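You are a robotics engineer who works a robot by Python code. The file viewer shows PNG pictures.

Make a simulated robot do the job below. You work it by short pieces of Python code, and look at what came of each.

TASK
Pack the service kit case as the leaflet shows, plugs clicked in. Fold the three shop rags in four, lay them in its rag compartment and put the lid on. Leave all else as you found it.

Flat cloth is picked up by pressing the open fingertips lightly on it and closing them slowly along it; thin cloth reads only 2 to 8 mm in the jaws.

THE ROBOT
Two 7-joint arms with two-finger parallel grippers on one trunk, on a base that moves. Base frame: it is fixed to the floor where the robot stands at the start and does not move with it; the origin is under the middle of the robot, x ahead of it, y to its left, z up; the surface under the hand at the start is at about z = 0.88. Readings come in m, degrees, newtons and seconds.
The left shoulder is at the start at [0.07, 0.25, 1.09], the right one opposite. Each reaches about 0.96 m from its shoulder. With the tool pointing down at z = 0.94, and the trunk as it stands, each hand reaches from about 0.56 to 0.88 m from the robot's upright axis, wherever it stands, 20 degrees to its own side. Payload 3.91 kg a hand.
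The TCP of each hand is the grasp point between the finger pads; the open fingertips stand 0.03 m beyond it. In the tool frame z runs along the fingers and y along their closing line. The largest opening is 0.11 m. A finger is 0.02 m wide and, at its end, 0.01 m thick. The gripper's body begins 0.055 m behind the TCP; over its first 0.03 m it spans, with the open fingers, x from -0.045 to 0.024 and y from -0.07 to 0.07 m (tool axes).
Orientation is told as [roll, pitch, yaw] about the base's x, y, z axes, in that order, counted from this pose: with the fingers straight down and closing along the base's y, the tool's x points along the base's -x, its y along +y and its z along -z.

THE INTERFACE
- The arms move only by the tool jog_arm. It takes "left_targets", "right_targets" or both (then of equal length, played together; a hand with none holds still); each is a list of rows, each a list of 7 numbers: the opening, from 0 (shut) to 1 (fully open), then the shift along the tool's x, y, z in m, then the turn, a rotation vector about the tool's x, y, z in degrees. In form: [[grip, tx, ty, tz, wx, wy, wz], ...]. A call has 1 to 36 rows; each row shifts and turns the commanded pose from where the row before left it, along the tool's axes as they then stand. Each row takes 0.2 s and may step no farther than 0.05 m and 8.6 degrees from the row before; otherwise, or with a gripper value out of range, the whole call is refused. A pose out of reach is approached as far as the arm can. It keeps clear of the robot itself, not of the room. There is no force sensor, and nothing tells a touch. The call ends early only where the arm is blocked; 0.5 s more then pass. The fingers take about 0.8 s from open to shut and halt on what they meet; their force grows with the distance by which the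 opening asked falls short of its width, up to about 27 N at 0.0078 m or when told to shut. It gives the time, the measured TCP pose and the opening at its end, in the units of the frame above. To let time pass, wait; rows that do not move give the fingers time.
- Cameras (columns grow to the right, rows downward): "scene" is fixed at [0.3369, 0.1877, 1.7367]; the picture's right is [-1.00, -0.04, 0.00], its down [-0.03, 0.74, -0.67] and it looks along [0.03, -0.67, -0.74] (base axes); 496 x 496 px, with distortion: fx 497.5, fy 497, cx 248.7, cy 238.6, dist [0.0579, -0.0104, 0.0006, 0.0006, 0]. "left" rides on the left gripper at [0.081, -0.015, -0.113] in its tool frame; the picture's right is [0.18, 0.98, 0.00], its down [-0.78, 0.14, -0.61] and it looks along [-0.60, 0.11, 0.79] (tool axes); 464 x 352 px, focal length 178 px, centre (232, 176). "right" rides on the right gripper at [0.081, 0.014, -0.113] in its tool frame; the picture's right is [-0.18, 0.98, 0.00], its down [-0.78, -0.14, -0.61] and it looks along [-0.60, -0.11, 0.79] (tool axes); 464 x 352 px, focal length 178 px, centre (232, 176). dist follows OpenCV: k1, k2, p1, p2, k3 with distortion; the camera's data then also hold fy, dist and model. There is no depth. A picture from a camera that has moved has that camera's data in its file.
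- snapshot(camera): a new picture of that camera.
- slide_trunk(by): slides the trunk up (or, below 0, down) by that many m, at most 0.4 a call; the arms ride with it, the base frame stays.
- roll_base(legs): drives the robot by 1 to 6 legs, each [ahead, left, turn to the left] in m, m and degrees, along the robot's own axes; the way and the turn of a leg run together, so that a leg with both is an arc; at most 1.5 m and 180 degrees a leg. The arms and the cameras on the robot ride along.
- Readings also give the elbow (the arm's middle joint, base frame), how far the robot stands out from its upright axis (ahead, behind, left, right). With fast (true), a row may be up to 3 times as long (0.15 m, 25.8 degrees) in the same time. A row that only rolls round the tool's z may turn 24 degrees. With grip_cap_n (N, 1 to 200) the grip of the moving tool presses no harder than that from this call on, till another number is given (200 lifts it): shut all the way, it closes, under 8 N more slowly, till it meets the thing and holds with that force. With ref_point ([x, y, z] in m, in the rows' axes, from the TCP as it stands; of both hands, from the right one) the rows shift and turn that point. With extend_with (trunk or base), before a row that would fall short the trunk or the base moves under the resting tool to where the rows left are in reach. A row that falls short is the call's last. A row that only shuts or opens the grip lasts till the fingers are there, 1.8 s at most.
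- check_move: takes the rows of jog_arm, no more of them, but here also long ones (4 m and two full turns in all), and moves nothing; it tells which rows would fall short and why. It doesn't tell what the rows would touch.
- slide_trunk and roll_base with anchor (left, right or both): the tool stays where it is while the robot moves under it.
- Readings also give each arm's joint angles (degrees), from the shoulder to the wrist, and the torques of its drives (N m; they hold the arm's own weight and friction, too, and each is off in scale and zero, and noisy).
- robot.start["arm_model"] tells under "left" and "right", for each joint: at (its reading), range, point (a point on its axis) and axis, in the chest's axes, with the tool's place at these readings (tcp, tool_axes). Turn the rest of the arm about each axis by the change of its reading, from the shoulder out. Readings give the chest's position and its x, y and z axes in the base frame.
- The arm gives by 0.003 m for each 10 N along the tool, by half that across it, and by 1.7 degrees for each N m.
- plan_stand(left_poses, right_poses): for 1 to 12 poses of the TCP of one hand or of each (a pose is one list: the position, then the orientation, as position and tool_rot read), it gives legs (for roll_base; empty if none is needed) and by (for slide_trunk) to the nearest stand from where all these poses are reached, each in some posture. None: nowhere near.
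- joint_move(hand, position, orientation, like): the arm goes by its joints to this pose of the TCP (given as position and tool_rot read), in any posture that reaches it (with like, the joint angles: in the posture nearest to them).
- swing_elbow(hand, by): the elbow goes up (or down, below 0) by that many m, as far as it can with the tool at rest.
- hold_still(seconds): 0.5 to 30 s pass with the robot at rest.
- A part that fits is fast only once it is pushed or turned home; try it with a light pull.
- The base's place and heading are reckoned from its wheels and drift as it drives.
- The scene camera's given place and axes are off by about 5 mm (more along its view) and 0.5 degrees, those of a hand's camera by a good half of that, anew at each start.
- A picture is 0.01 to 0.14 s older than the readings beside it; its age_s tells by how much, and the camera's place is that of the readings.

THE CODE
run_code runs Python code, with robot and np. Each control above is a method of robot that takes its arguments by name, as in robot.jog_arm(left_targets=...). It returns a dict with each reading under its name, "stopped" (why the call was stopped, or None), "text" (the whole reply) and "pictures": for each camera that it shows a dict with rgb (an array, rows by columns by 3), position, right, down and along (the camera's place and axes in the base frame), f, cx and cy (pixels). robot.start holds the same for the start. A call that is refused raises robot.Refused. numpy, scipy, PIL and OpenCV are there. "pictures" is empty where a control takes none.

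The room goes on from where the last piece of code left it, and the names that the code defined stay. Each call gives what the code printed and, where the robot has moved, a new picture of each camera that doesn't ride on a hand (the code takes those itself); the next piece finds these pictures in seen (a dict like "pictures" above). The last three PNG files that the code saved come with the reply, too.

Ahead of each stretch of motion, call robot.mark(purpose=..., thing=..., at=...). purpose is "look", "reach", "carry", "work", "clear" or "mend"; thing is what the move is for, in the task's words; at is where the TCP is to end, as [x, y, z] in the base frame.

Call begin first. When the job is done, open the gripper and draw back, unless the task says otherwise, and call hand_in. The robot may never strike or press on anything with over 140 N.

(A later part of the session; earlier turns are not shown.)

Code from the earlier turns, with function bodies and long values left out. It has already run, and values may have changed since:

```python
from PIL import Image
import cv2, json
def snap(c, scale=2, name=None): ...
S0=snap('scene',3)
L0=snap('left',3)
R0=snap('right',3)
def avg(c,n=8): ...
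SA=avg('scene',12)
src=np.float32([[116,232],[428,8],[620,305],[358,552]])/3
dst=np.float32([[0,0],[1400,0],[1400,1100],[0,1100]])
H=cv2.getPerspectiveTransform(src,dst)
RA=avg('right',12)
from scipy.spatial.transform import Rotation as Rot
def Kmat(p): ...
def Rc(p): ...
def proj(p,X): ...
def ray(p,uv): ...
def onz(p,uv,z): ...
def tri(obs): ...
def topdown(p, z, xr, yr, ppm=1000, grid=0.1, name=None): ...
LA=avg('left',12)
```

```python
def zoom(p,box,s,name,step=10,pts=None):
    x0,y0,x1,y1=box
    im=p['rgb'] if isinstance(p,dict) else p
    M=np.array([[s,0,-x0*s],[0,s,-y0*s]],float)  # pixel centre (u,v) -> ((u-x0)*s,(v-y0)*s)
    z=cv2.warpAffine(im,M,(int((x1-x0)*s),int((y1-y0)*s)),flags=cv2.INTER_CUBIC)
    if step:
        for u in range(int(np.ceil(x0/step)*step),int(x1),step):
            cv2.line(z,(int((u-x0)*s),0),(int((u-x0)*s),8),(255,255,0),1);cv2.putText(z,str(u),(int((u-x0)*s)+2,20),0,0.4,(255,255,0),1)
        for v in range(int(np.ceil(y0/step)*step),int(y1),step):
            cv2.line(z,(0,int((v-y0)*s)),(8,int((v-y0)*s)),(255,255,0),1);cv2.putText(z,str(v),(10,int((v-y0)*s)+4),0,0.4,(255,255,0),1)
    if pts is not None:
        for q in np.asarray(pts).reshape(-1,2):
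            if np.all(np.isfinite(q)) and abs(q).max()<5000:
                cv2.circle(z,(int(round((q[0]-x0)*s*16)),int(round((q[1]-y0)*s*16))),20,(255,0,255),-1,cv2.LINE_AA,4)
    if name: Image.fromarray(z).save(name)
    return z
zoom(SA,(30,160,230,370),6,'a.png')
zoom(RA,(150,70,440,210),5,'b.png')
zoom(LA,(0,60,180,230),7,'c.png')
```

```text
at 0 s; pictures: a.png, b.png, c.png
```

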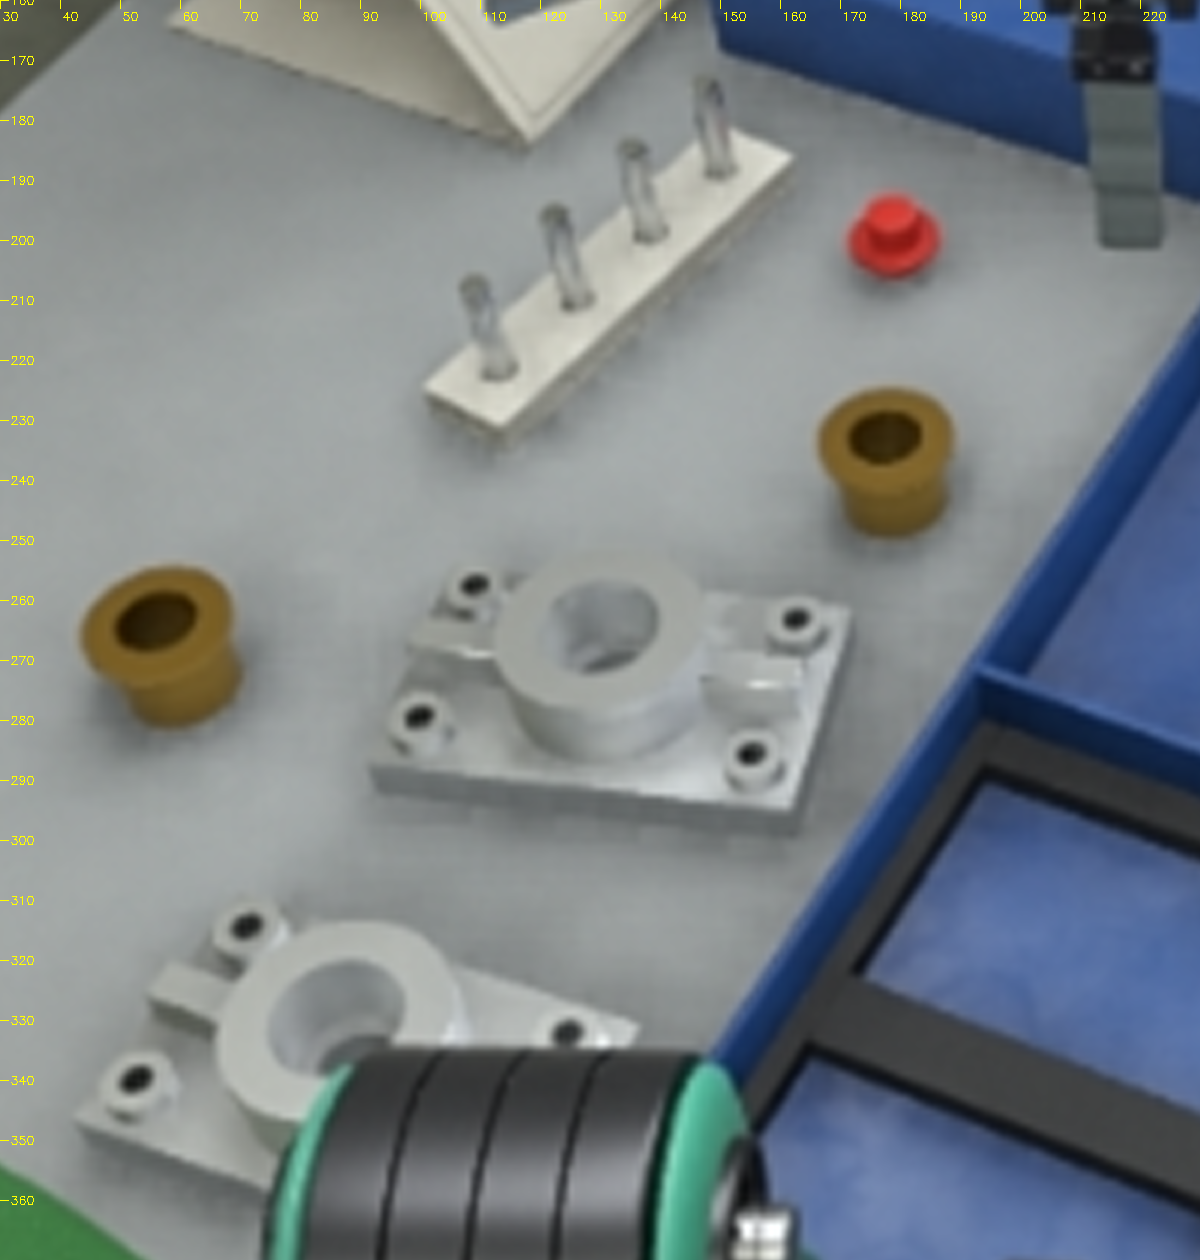

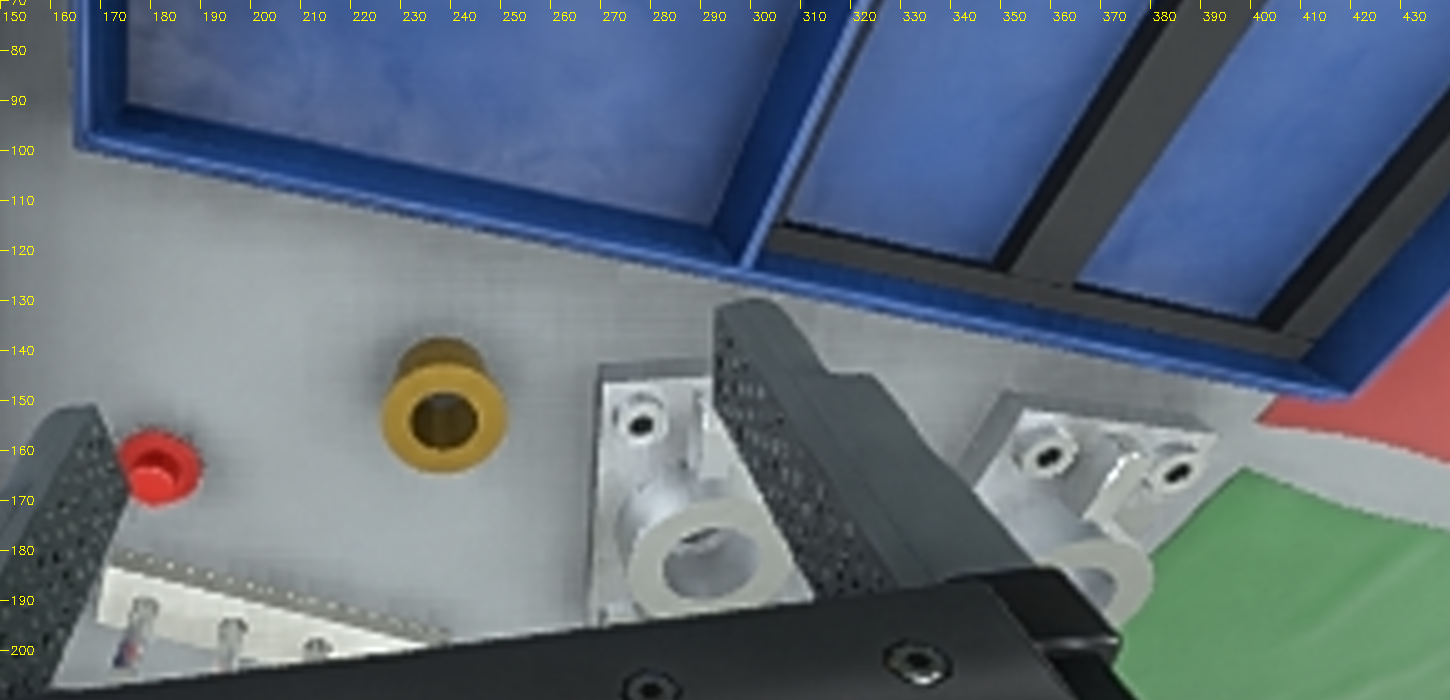

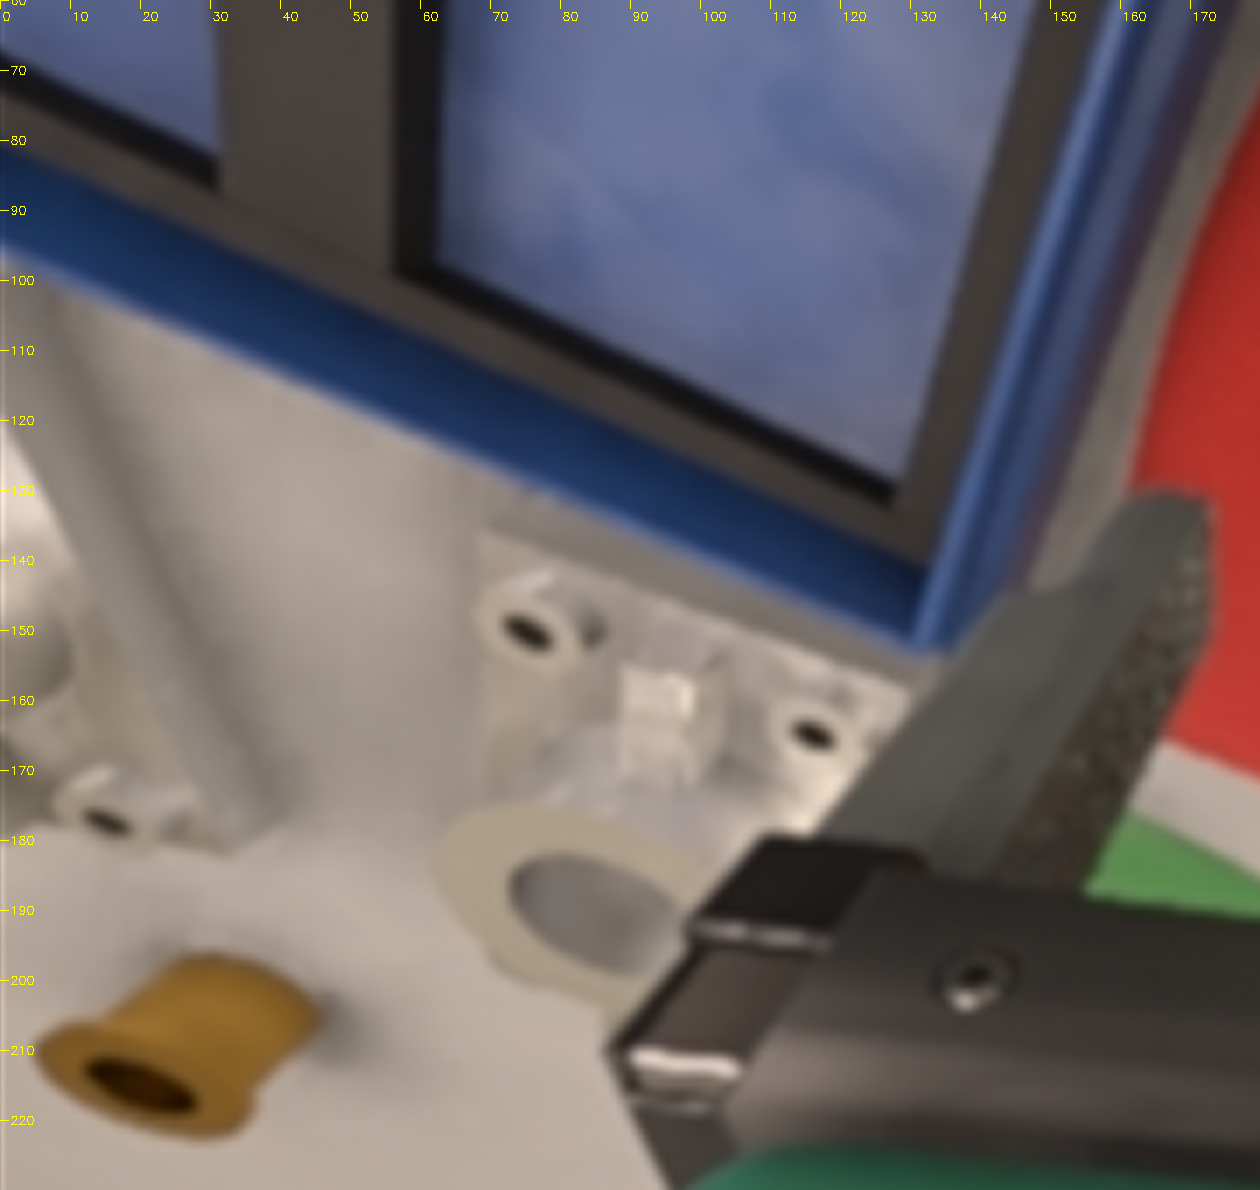

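```python
np.set_printoptions(precision=4,suppress=True,linewidth=160)
sa=lambda x,y:(SA,(30+x/6,160+y/6)); ra=lambda x,y:(RA,(150+x/5,70+y/5)); la=lambda x,y:(LA,(x/7,60+y/7))
for n,o in dict(bush2=[sa(885,436),ra(443,419)],plugtop=[sa(892,213),ra(152,478)],Bboss=[sa(603,627),ra(711,566)],Bbolt=[sa(796,619),ra(641,424)],
  Abolt=[sa(568,1032),ra(1049,456),la(529,633)],Abolt2=[ra(1177,471),la(813,734)],bush1=[sa(156,620),la(141,1086)],Aboss=[sa(336,1019),la(602,912)],Bbolt2=[sa(419,717),la(108,821)],
  pin4top=[sa(707,84),ra(125,657)],Bcorner=[sa(850,608),ra(603,381)],Acorner=[sa(638,1028),ra(1021,408),la(480,533)],divider=[sa(980,668),ra(745,270)],casecorner=[ra(1355,394),la(925,652)],
  pocket2=[sa(985,765),ra(783,223)],pocket1=[ra(1277,329),la(893,508)],pock1b=[sa(808,1042),ra(1075,285),la(394,273)]).items():
    print(n,*tri(o))
AM=robot.start['arm_model']
def fk(hand,q,full=False):
    m=AM[hand];R=np.eye(3);t=np.zeros(3);pts=[];axs=[]
    for i in range(7):
        p=np.array(m['point'][i]);a=np.array(m['axis'][i]);a=a/np.linalg.norm(a)
        pts.append(R@p+t);axs.append(R@a)
        Ri=Rot.from_rotvec(a*np.radians(q[i]-m['at'][i])).as_matrix()
        t=R@(p-Ri@p)+t;R=R@Ri
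    P=R@np.array(m['tcp'])+t;T=R@np.array(m['tool_axes']).T
    return (P,T,np.array(pts),np.array(axs)) if full else (P,T)
for h in('left','right'):
    P,T,pts,axs=fk(h,AM[h]['at'],True);print(h,np.linalg.norm(np.diff(pts,axis=0),axis=1),np.linalg.norm(pts[3]-pts[1]),np.linalg.norm(pts[5]-pts[3]),np.linalg.norm(P-pts[5]))
```

```text
bush2 [ 0.5283 -0.5537  0.9195] [0.0008, 0.0008]
plugtop [ 0.5443 -0.6856  0.9063] [0.0026, 0.0026]
Bboss [ 0.6115 -0.4505  0.9324] [0.0013, 0.0013]
Bbolt [ 0.5507 -0.4744  0.9092] [0.0001, 0.0001]
Abolt [ 0.5975 -0.3044  0.9061] [0.0017, 0.0023, 0.0021]
Abolt2 [ 0.6179 -0.2468  0.9041] [0.0019, 0.0019]
bush1 [ 0.7717 -0.4594  0.9161] [0.0006, 0.0006]
Aboss [ 0.6629 -0.2954  0.9258] [0.0004, 0.0004]
Bbolt2 [ 0.6749 -0.4292  0.9044] [0.0001, 0.0001]
pin4top [ 0.6208 -0.7218  0.9375] [0.0043, 0.0043]
Bcorner [ 0.534  -0.4876  0.8996] [0.0005, 0.0005]
Acorner [ 0.5788 -0.3141  0.8955] [0.0014, 0.0019, 0.0011]
divider [ 0.4807 -0.441   0.9284] [0.0015, 0.0015]
casecorner [ 0.5772 -0.2069  0.9209] [0.0018, 0.0018]
pocket2 [ 0.4784 -0.42    0.9008] [0.0011, 0.0011]
pocket1 [ 0.5593 -0.2222  0.8942] [0.0024, 0.0024]
pock1b [ 0.5224 -0.3085  0.8979] [0.0017, 0.0028, 0.0026]
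left [0.0756 0.12   0.2807 0.1202 0.2515 0.0549] 0.40053178400721207 0.37054853933054444 0.18991369092300847
right [0.0756 0.12   0.2807 0.12   0.2517 0.055 ] 0.4005416457748182 0.37056239690502873 0.1900190516764043
at 0 s; pictures: none, as the robot has not moved
```

```python
R0m=np.diag([-1.,1,-1])
def RR(yaw=0,pitch=0,roll=0): return Rot.from_euler('xyz',[roll,pitch,yaw],degrees=True).as_matrix()@R0m
def rpy(R): return Rot.from_matrix(R@R0m).as_euler('xyz',degrees=True)
ST=dict(robot.start); CMD={}; GR={'left':1.0,'right':1.0}
def meas(h):
    r=ST[h+'_tool_rot']; return np.array(ST[h+'_position'],float),RR(r[2],r[1],r[0])
for h in('left','right'): CMD[h]=meas(h)
def upd(r,show=True):
    for k,v in r.items():
        if k not in('pictures','text'): ST[k]=v
    if show:
        print('t',ST['clock'],'stopped',r.get('stopped'))
        for h in('left','right'): print(' ',h,ST[h+'_position'],ST[h+'_tool_rot'],'gap',ST[h+'_finger_gap'],'q',ST[h+'_joint angles'])
    return r
def W(p=None,R=None,g=None,v=0.04,blend=0.0,n=None): return dict(p=None if p is None else np.array(p,float),R=R,g=g,v=v,blend=blend,n=n)
def poses(h,wps,start=None,g0=None):
    """sample way points into row poses; corners with blend>0 are rounded"""
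    p,R=start if start is not None else CMD[h]; g=GR[h] if g0 is None else g0
    K=[(p,R,g)];T=[0.]
    for w in wps:
        p2=p if w['p'] is None else w['p'];R2=R if w['R'] is None else w['R'];g2=g if w['g'] is None else w['g']
        ang=np.degrees(Rot.from_matrix(R.T@R2).magnitude())
        d=max(np.linalg.norm(p2-p)/w['v'],ang/7.5,1e-3) if w['n'] is None else w['n']
        K.append((p2,R2,g2));T.append(T[-1]+d);p,R,g=p2,R2,g2
    T=np.array(T)
    def lin(t):
        i=min(max(np.searchsorted(T,t,side='right')-1,0),len(K)-2);s=np.clip((t-T[i])/(T[i+1]-T[i]),0,1)
        a,b=K[i],K[i+1]
        return a[0]+s*(b[0]-a[0]),a[1]@Rot.from_rotvec(s*Rot.from_matrix(a[1].T@b[1]).as_rotvec()).as_matrix(),a[2]+s*(b[2]-a[2])
    def at(t):
        p,R,g=lin(t)
        for i,w in enumerate(wps[:-1]):
            if w['blend']>0:
                ta=min(w['blend']/max(np.linalg.norm(K[i+1][0]-K[i][0]),1e-6),0.5)*(T[i+1]-T[i]);tb=min(w['blend']/max(np.linalg.norm(K[i+2][0]-K[i+1][0]),1e-6),0.5)*(T[i+2]-T[i+1])
                if T[i+1]-ta<t<T[i+1]+tb:
                    s=0.5*(t-T[i+1]+ta)/ta if t<T[i+1] else 0.5+0.5*(t-T[i+1])/tb
                    p=(1-s)**2*lin(T[i+1]-ta)[0]+2*s*(1-s)*K[i+1][0]+s*s*lin(T[i+1]+tb)[0]
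        return p,R,g
    # sharp way points fall on rows
    cuts=[0.]+[T[i+1] for i,w in enumerate(wps) if w['blend']==0 or i==len(wps)-1];out=[]
    for a,b in zip(cuts[:-1],cuts[1:]):
        n=max(1,int(np.ceil(b-a-1e-6)))
        while True:
            seg=[at(a+(b-a)*(k+1)/n) for k in range(n)];prev=at(a)
            if max(np.linalg.norm(y[0]-x[0]) for x,y in zip([prev]+seg[:-1],seg))<0.0495: break
            n+=1
        out+=seg
    return out
def torows(h,ps,start=None):
    p,R=start if start is not None else CMD[h];rows=[]
    for p2,R2,g in ps:
        rows.append([float(np.clip(g,0,1))]+[float(x) for x in R.T@(p2-p)]+[float(x) for x in np.degrees(Rot.from_matrix(R.T@R2).as_rotvec())]);p,R=p2,R2
    return rows
def play(P,show=True,**kw):
    n=max(len(v) for v in P.values())
    for h in P: P[h]=P[h]+[P[h][-1]]*(n-len(P[h]))
    for i in range(0,n,36):
        a={h+'_targets':torows(h,P[h][i:i+36]) for h in P}
        r=robot.jog_arm(**a,**kw);upd(r,False)
        for h in P:
            e=P[h][i:i+36][-1];CMD[h]=(e[0],e[1]);GR[h]=e[2]
        if r.get('stopped'):
            print(r['text'])
            for h in P: CMD[h]=meas(h)
            break
    if show:
        upd(r)
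        for h in P: print('  err',h,(meas(h)[0]-CMD[h][0])*1000,np.degrees(Rot.from_matrix(meas(h)[1]@CMD[h][1].T).as_rotvec()))
    return r
def go(left=None,right=None,**kw):
    P={}
    if left: P['left']=poses('left',left)
    if right: P['right']=poses('right',right)
    return play(P,**kw)
def chk(h,pl):
    r=robot.check_move(**{h+'_targets':torows(h,[(np.array(p,float),R,1) for p,R in pl])});print(r['text']);return r
PICS=[]
def pic(c,n=6,tag=''):
    p=avg(c,n);p['cam']=c;p['tag']=tag
    if c!='scene': p['tool']=meas(c);p['q']=ST[c+'_joint angles'];p['gap']=ST[c+'_finger_gap']
    PICS.append(p);return p
def show(p,name,s=3): zoom(p,(0,0,p['rgb'].shape[1],p['rgb'].shape[0]),s,name,step=20)
for p,c in((LA,'left'),(RA,'right')): p['cam']=c;p['tool']=meas(c);p['q']=ST[c+'_joint angles'];p['gap']=0.11;p['tag']='start';PICS.append(p)
chk('left',[((0.62,0.15,1.18),RR(-20))])
chk('right',[((0.61,-0.45,1.03),RR(-3)),((0.61,-0.45,0.935),RR(-3)),((0.61,-0.45,1.0),RR(-3)),((0.44,-0.345,1.0),RR(-21)),((0.44,-0.345,0.94),RR(-21)),((0.66,-0.295,1.0),RR(-21)),((0.66,-0.295,0.935),RR(-21)),((0.475,-0.23,1.0),RR(-21)),((0.475,-0.23,0.94),RR(-21)),((0.772,-0.459,1.0),RR(-21)),((0.772,-0.459,0.92),RR(-21)),((0.69,-0.6,1.0),RR(-21)),((0.69,-0.6,0.94),RR(-21)),((0.62,-0.73,1.0),RR(-21)),((0.62,-0.73,0.94),RR(-21)),((0.375,-0.19,1.0),RR(-21)),((0.375,-0.19,0.94),RR(-21)),((0.315,-0.35,0.94),RR(-21))])
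```

```text
every row is in reach
right hand would fall short: row 10, 11, 18 (row 10: joint 1, 2 at its end (1 is at the shoulder); short by 0.013 m and 0.0 degrees; the last pose is in reach with the trunk moved by -0.05 m; with extend_with the robot looks for a place from which the rows are in reach)
at 0 s; pictures: scene
```

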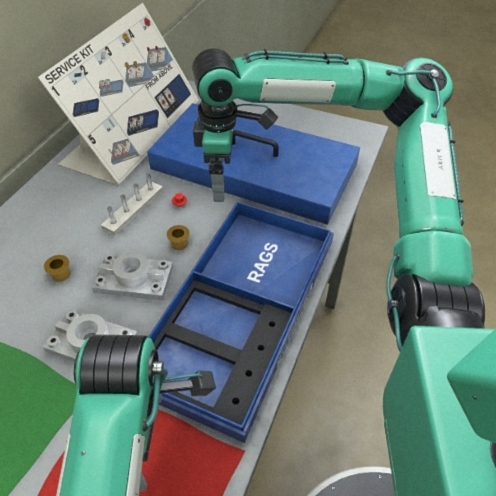

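```python
from scipy.optimize import least_squares
def ik_all(h,p,R,chest,heading=0,nsw=36):
    """analytic-ish: sample postures by random starts; return list of (margin,q,elbow)"""
    Rz=Rot.from_euler('z',heading,degrees=True).as_matrix()
    pc=Rz.T@(np.array(p)-chest);Rcst=Rz.T@R
    rg=np.array(AM[h]['range']);mid=rg.mean(1);half=(rg[:,1]-rg[:,0])/2
    out=[]
    for q0 in ([10,110,6,104,113,-100,16],[60,60,-30,70,80,-80,0],[96,9,-76,96,-82,104,-91],[60,60,-30,70,-100,80,-90],[40,30,0,60,0,-90,0],[40,30,0,60,0,90,0]):
        def f(q):
            P,T=fk(h,q);return np.r_[(P-pc)*300,Rot.from_matrix(T@Rcst.T).as_rotvec()*100,0.3*((q-mid)/half)**4]
        s=least_squares(f,np.array(q0,float),bounds=(rg[:,0],rg[:,1]),max_nfev=40)
        P,T,pts,_=fk(h,s.x,True)
        if np.linalg.norm(P-pc)<0.001: out.append((round(float(np.min(np.minimum(s.x-rg[:,0],rg[:,1]-s.x))),1),s.x.round(0),(Rz@pts[3]+chest).round(2)))
    return sorted(out,key=lambda a:-a[0])
tg={'bush1':(0.772,-0.459,0.93),'pin4':(0.62,-0.73,0.95),'hole1':(0.375,-0.19,0.95),'hole4':(0.315,-0.35,0.95),'pock2':(0.44,-0.345,0.95)}
for cz in(1.09,1.2):
    for n,p in tg.items():
        o=ik_all('right',p,RR(-21),np.array([0.0035,0,cz]));print(cz,n,o[:1])
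print(robot.plan_stand(right_poses=[list(p)+[0,0,-21] for p in tg.values()])['text'])
```

```text
1.09 bush1 [(18.6, array([ 87.,  36., -77.,  42.,  80., -96.,  26.]), array([ 0.4 , -0.47,  1.08]))]
1.09 pin4 [(17.7, array([ 90.,  61., -79.,  42.,  82., -97.,   1.]), array([ 0.28, -0.59,  1.1 ]))]
1.09 hole1 [(5.9, array([-46., 135.,  51., 138., 108., -65., 100.]), array([ 0.29, -0.52,  1.29]))]
1.09 hole4 []
1.09 pock2 [(17.9, array([-30., 120.,  27., 126., 108., -70.,  68.]), array([ 0.19, -0.59,  1.26]))]
1.2 bush1 [(24.4, array([ 75.,  34., -66.,  40.,  70., -91.,  24.]), array([ 0.4 , -0.46,  1.12]))]
1.2 pin4 [(24.6, array([ 72.,  60., -63.,  42.,  76., -90.,   1.]), array([ 0.28, -0.58,  1.14]))]
1.2 hole1 [(6.3, array([-59., 140.,  42., 138.,  87., -55., 110.]), array([ 0.35, -0.49,  1.35]))]
1.2 hole4 []
1.2 pock2 [(18.2, array([-44., 124.,  21., 126.,  96., -54.,  74.]), array([ 0.24, -0.57,  1.36]))]
legs: [[0.15, -0.225, 0.0]]
by: 0.3
at 0 s; pictures: scene
```

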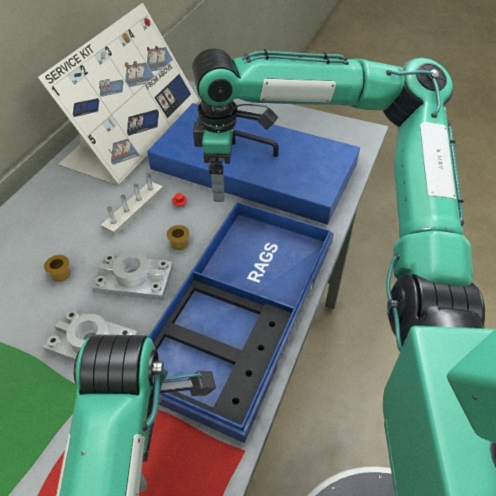

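```python
robot.mark(purpose='look',thing='second plug and shop rags',at=[0.60,0.08,1.16])
go(left=[W((0.60,0.08,1.16),RR(-20,-22),v=0.035)])
L1=pic('left',tag='far');S1=pic('scene',12)
show(L1,'a.png');topdown(L1,0.88,(0.3,1.35),(-0.7,0.8),900,name='b.png');show(S1,'c.png')
```

```text
t 2.5 stopped None
  left [0.599, 0.0819, 1.1605] [0.1, -22.0, -20.0] gap 0.11 q [107.6, 29.7, -75.4, 97.1, -88.4, 96.4, -131.3]
  right [0.4254, -0.5472, 1.1107] [-0.3, -0.2, -0.3] gap 0.11 q [9.7, 110.1, 6.1, 104.2, 113.1, -99.8, 15.9]
  err left [-1.   1.9  0.5] [ 0.0871 -0.0317  0.0375]
at 3 s; pictures: scene, a.png, b.png, c.png
```

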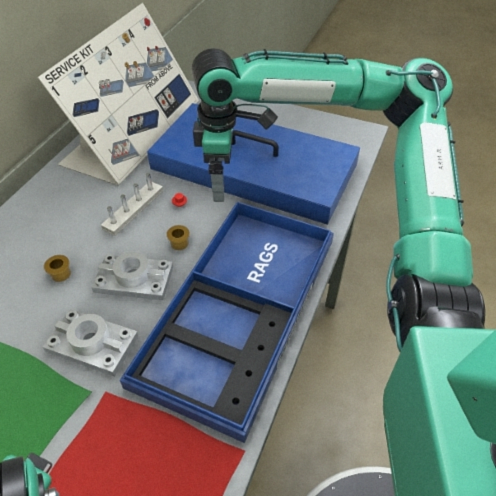

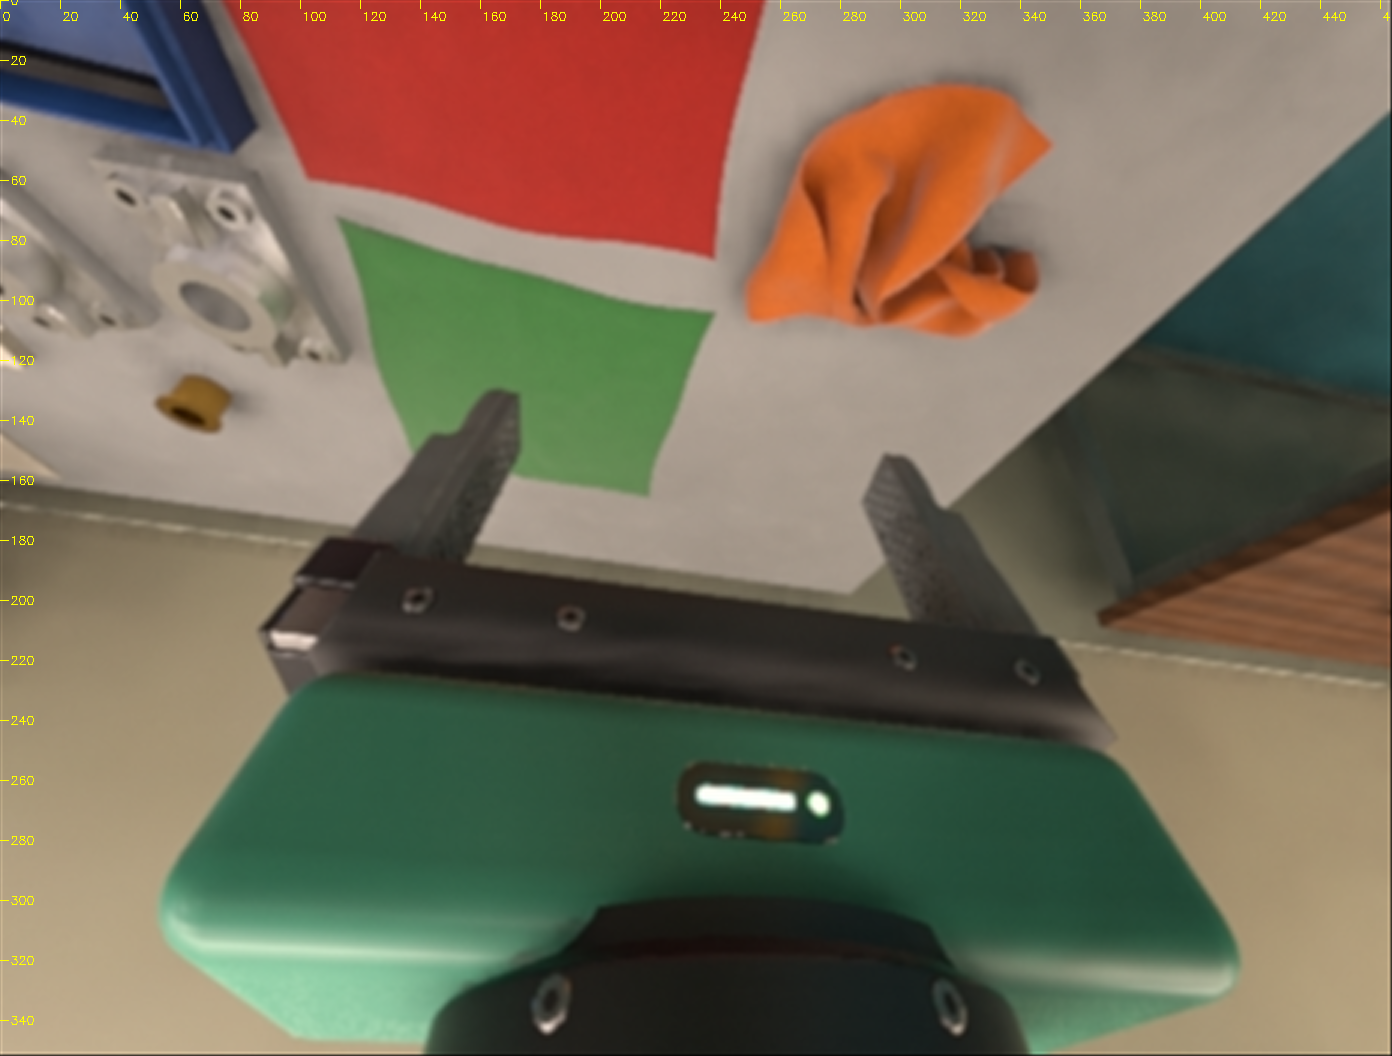

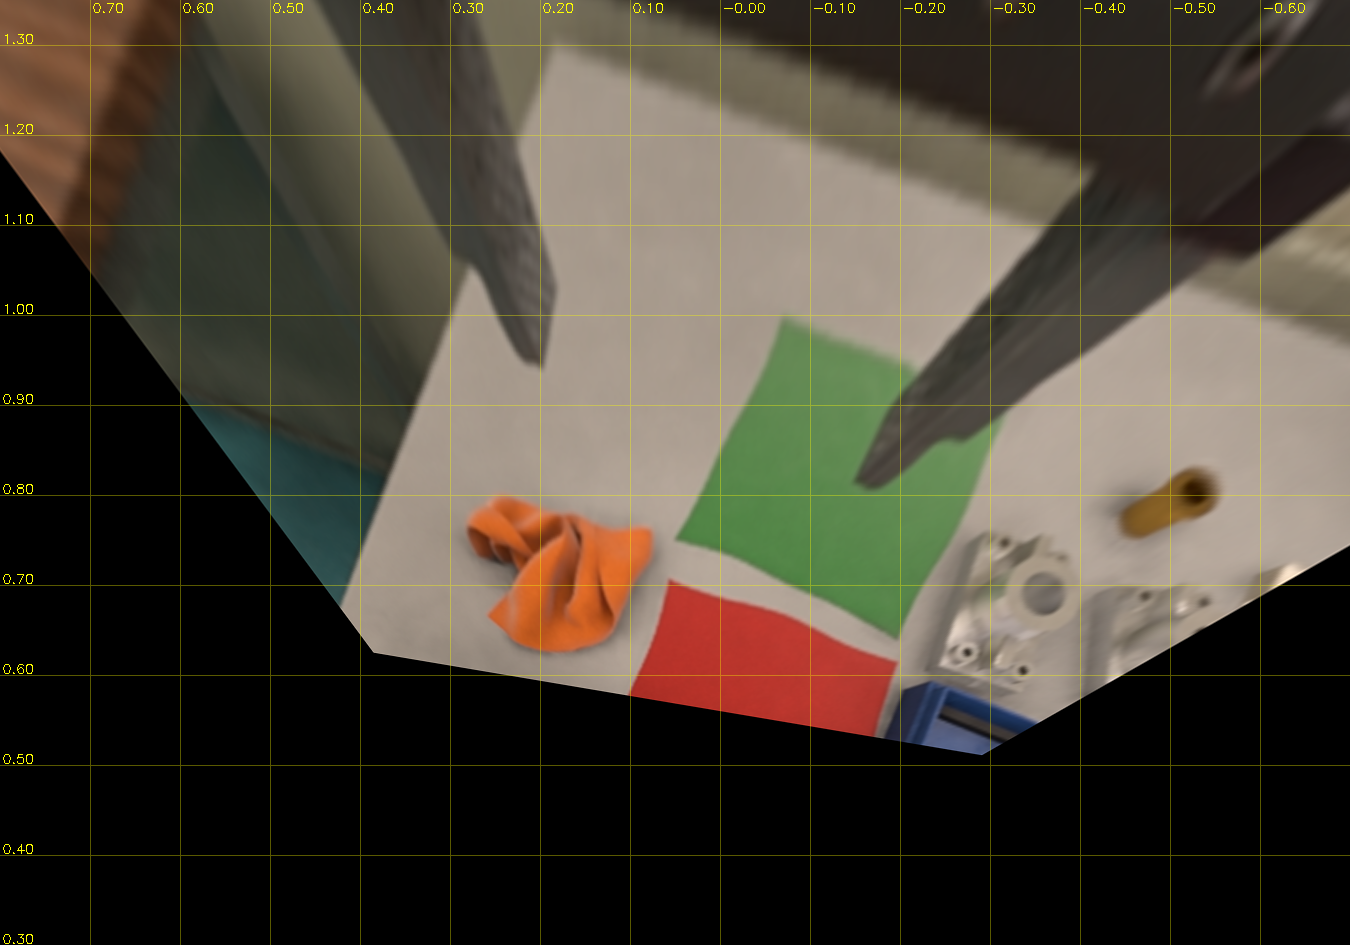

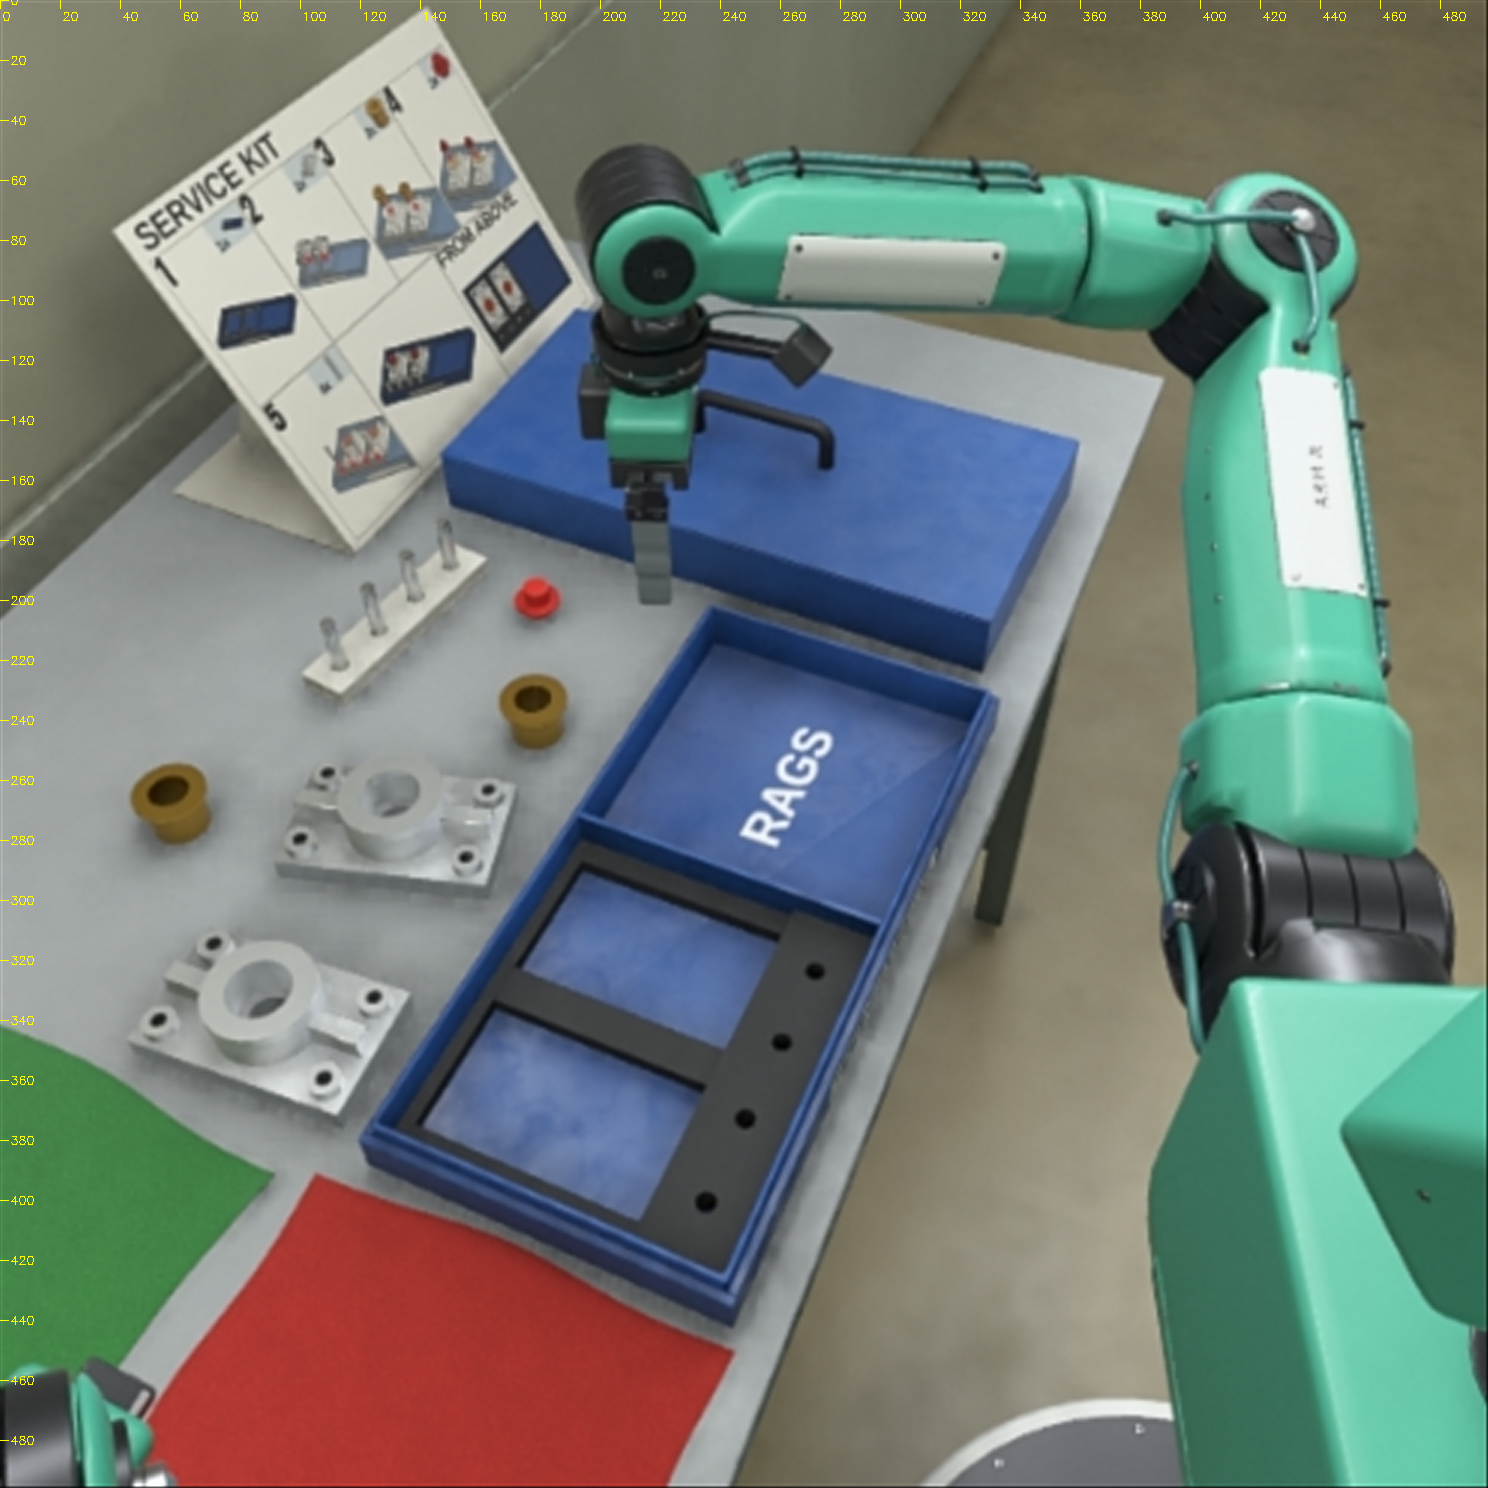

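```python
tg['pin1']=(0.69,-0.60,0.95);tg['plug']=(0.544,-0.686,0.91);tg['A']=(0.663,-0.295,0.93)
for cz in(1.2,1.28):
    for n,p in tg.items():
        o=ik_all('right',p,RR(-21),np.array([0.0035,-0.23,cz]));print(cz,n,o[:1])
zoom(L1,(235,15,365,125),10,'a.png')
chk('left',[((0.56,0.38,1.10),RR(-20,-15))])
```

```text
1.2 bush1 [(33.7, array([  86.,   24.,  -97.,   53.,  -88.,   81., -130.]), array([ 0.44, -0.62,  1.18]))]
1.2 pin4 [(31.4, array([  87.,   64.,  -95.,   82.,  -90.,   82., -141.]), array([ 0.27, -0.83,  1.19]))]
1.2 hole1 [(24.6, array([  92.,   12., -102.,  119.,   86.,  -78.,  129.]), array([ 0.47, -0.54,  1.22]))]
1.2 hole4 [(0.9, array([ 85.,  38., -99., 143.,  78., -85., 127.]), array([ 0.39, -0.71,  1.17]))]
1.2 pock2 [(20.0, array([  90.,   38., -100.,  124.,   84.,  -82.,  107.]), array([ 0.4 , -0.71,  1.2 ]))]
1.2 pin1 [(33.3, array([  89.,   47.,  -97.,   75.,  -89.,   82., -131.]), array([ 0.36, -0.76,  1.19]))]
1.2 plug [(35.8, array([  78.,   71.,  -91.,  100.,  -96.,   79., -129.]), array([ 0.22, -0.85,  1.17]))]
1.2 A [(35.7, array([  88.,   20., -100.,   78.,  -89.,   79., -101.]), array([ 0.45, -0.59,  1.19]))]
1.28 bush1 [(38.3, array([  79.,   21.,  -94.,   48.,  -92.,   77., -132.]), array([ 0.44, -0.6 ,  1.21]))]
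1.28 pin4 [(30.7, array([  76.,   62.,  -91.,   79.,  -94.,   76., -141.]), array([ 0.27, -0.82,  1.23]))]
1.28 hole1 [(27.9, array([  77.,   13., -101.,  116.,   72.,  -83.,  126.]), array([ 0.45, -0.55,  1.19]))]
1.28 hole4 [(5.3, array([ 64.,  40., -94., 139.,  61., -91., 120.]), array([ 0.36, -0.72,  1.14]))]
1.28 pock2 [(23.5, array([ 64.,  38., -84., 121.,  67., -91., 102.]), array([ 0.37, -0.71,  1.14]))]
1.28 pin1 [(38.5, array([  80.,   45.,  -94.,   72.,  -93.,   77., -132.]), array([ 0.36, -0.75,  1.23]))]
1.28 plug [(42.3, array([  68.,   68.,  -89.,   95., -100.,   72., -130.]), array([ 0.23, -0.84,  1.22]))]
1.28 A [(38.8, array([  80.,   18.,  -98.,   74.,  -96.,   76., -102.]), array([ 0.45, -0.58,  1.21]))]
every row is in reach
at 3 s; pictures: scene, a.png
```

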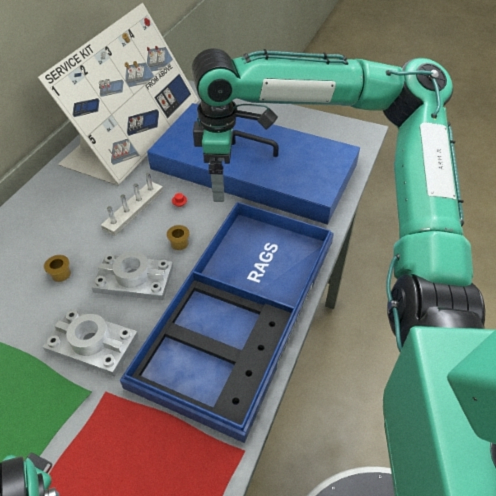

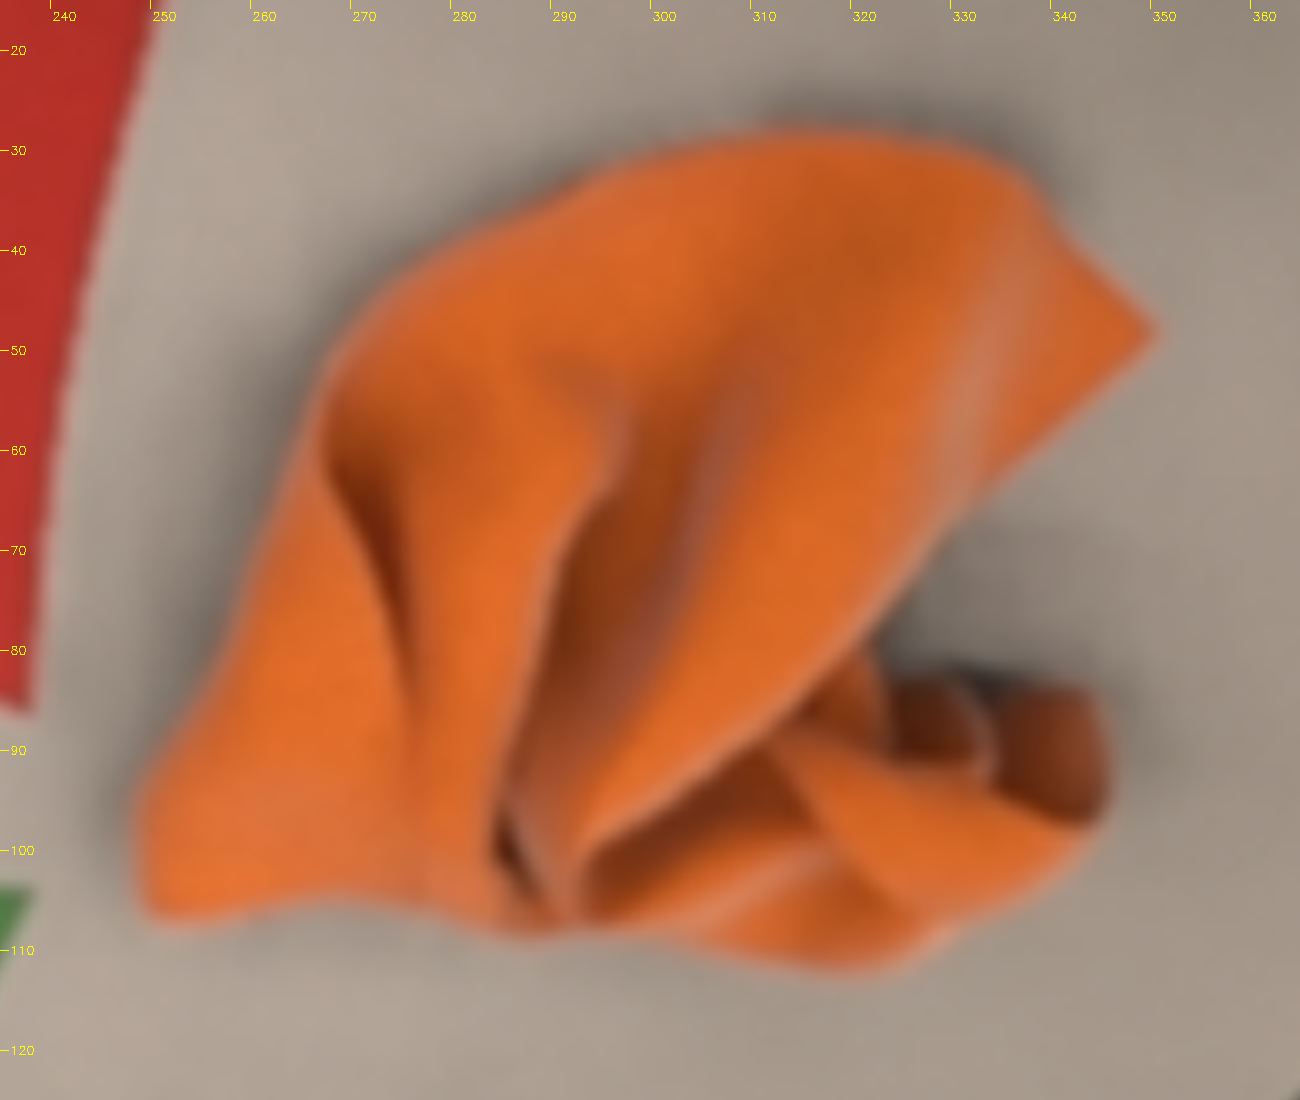

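```python
robot.mark(purpose='clear',thing='left hand, out of the way of the kit',at=[0.56,0.40,1.08])
go(left=[W((0.56,0.40,1.08),RR(-20,-15),v=0.04)])
L2=pic('left',tag='park')
def resync():
    for h in('left','right'): CMD[h]=meas(h)
robot.mark(purpose='reach',thing='housings (stand in front of the kit)',at=[0.41,-0.827,1.26])
upd(robot.slide_trunk(by=0.15));
upd(robot.roll_base(legs=[[-0.015,-0.28,0]]));resync()
print(ST['robot x, y, heading'],ST['chest position'])
L3=pic('left',tag='park2');R1=pic('right',tag='overlid');S2=pic('scene',12)
show(L2,'a.png');show(L3,'b.png');show(R1,'c.png')
print(S2['position'])
```

```text
t 5.4 stopped None
  left [0.5588, 0.4014, 1.0808] [0.0, -15.2, -19.8] gap 0.11 q [99.6, 68.8, -74.9, 104.9, -84.8, 97.6, -162.6]
  right [0.4254, -0.5463, 1.111] [-0.3, -0.2, -0.3] gap 0.11 q [9.5, 110.1, 6.1, 104.2, 113.1, -99.7, 15.8]
  err left [-1.2  1.4  0.8] [-0.0681 -0.1881  0.2   ]
t 7.8 stopped None
  left [0.5602, 0.4016, 1.2298] [0.0, -15.2, -19.8] gap 0.11 q [100.4, 68.8, -76.0, 104.8, -84.7, 97.3, -162.7]
  right [0.4259, -0.5465, 1.2604] [-0.3, -0.2, -0.3] gap 0.11 q [9.5, 110.1, 6.0, 104.1, 113.1, -99.6, 15.7]
t 10.2 stopped None
  left [0.5444, 0.118, 1.231] [0.1, -15.2, -20.0] gap 0.11 q [100.4, 68.9, -75.9, 104.9, -84.6, 97.3, -162.6]
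  right [0.4086, -0.8298, 1.2608] [-0.2, -0.2, -0.4] gap 0.11 q [9.7, 110.1, 6.0, 104.2, 113.1, -99.7, 15.8]
[-0.0139, -0.2811, -0.2] [-0.0123, -0.2829, 1.2399]
[0.3369 0.1877 1.7367]
at 10 s; pictures: scene, a.png, b.png, c.png
```

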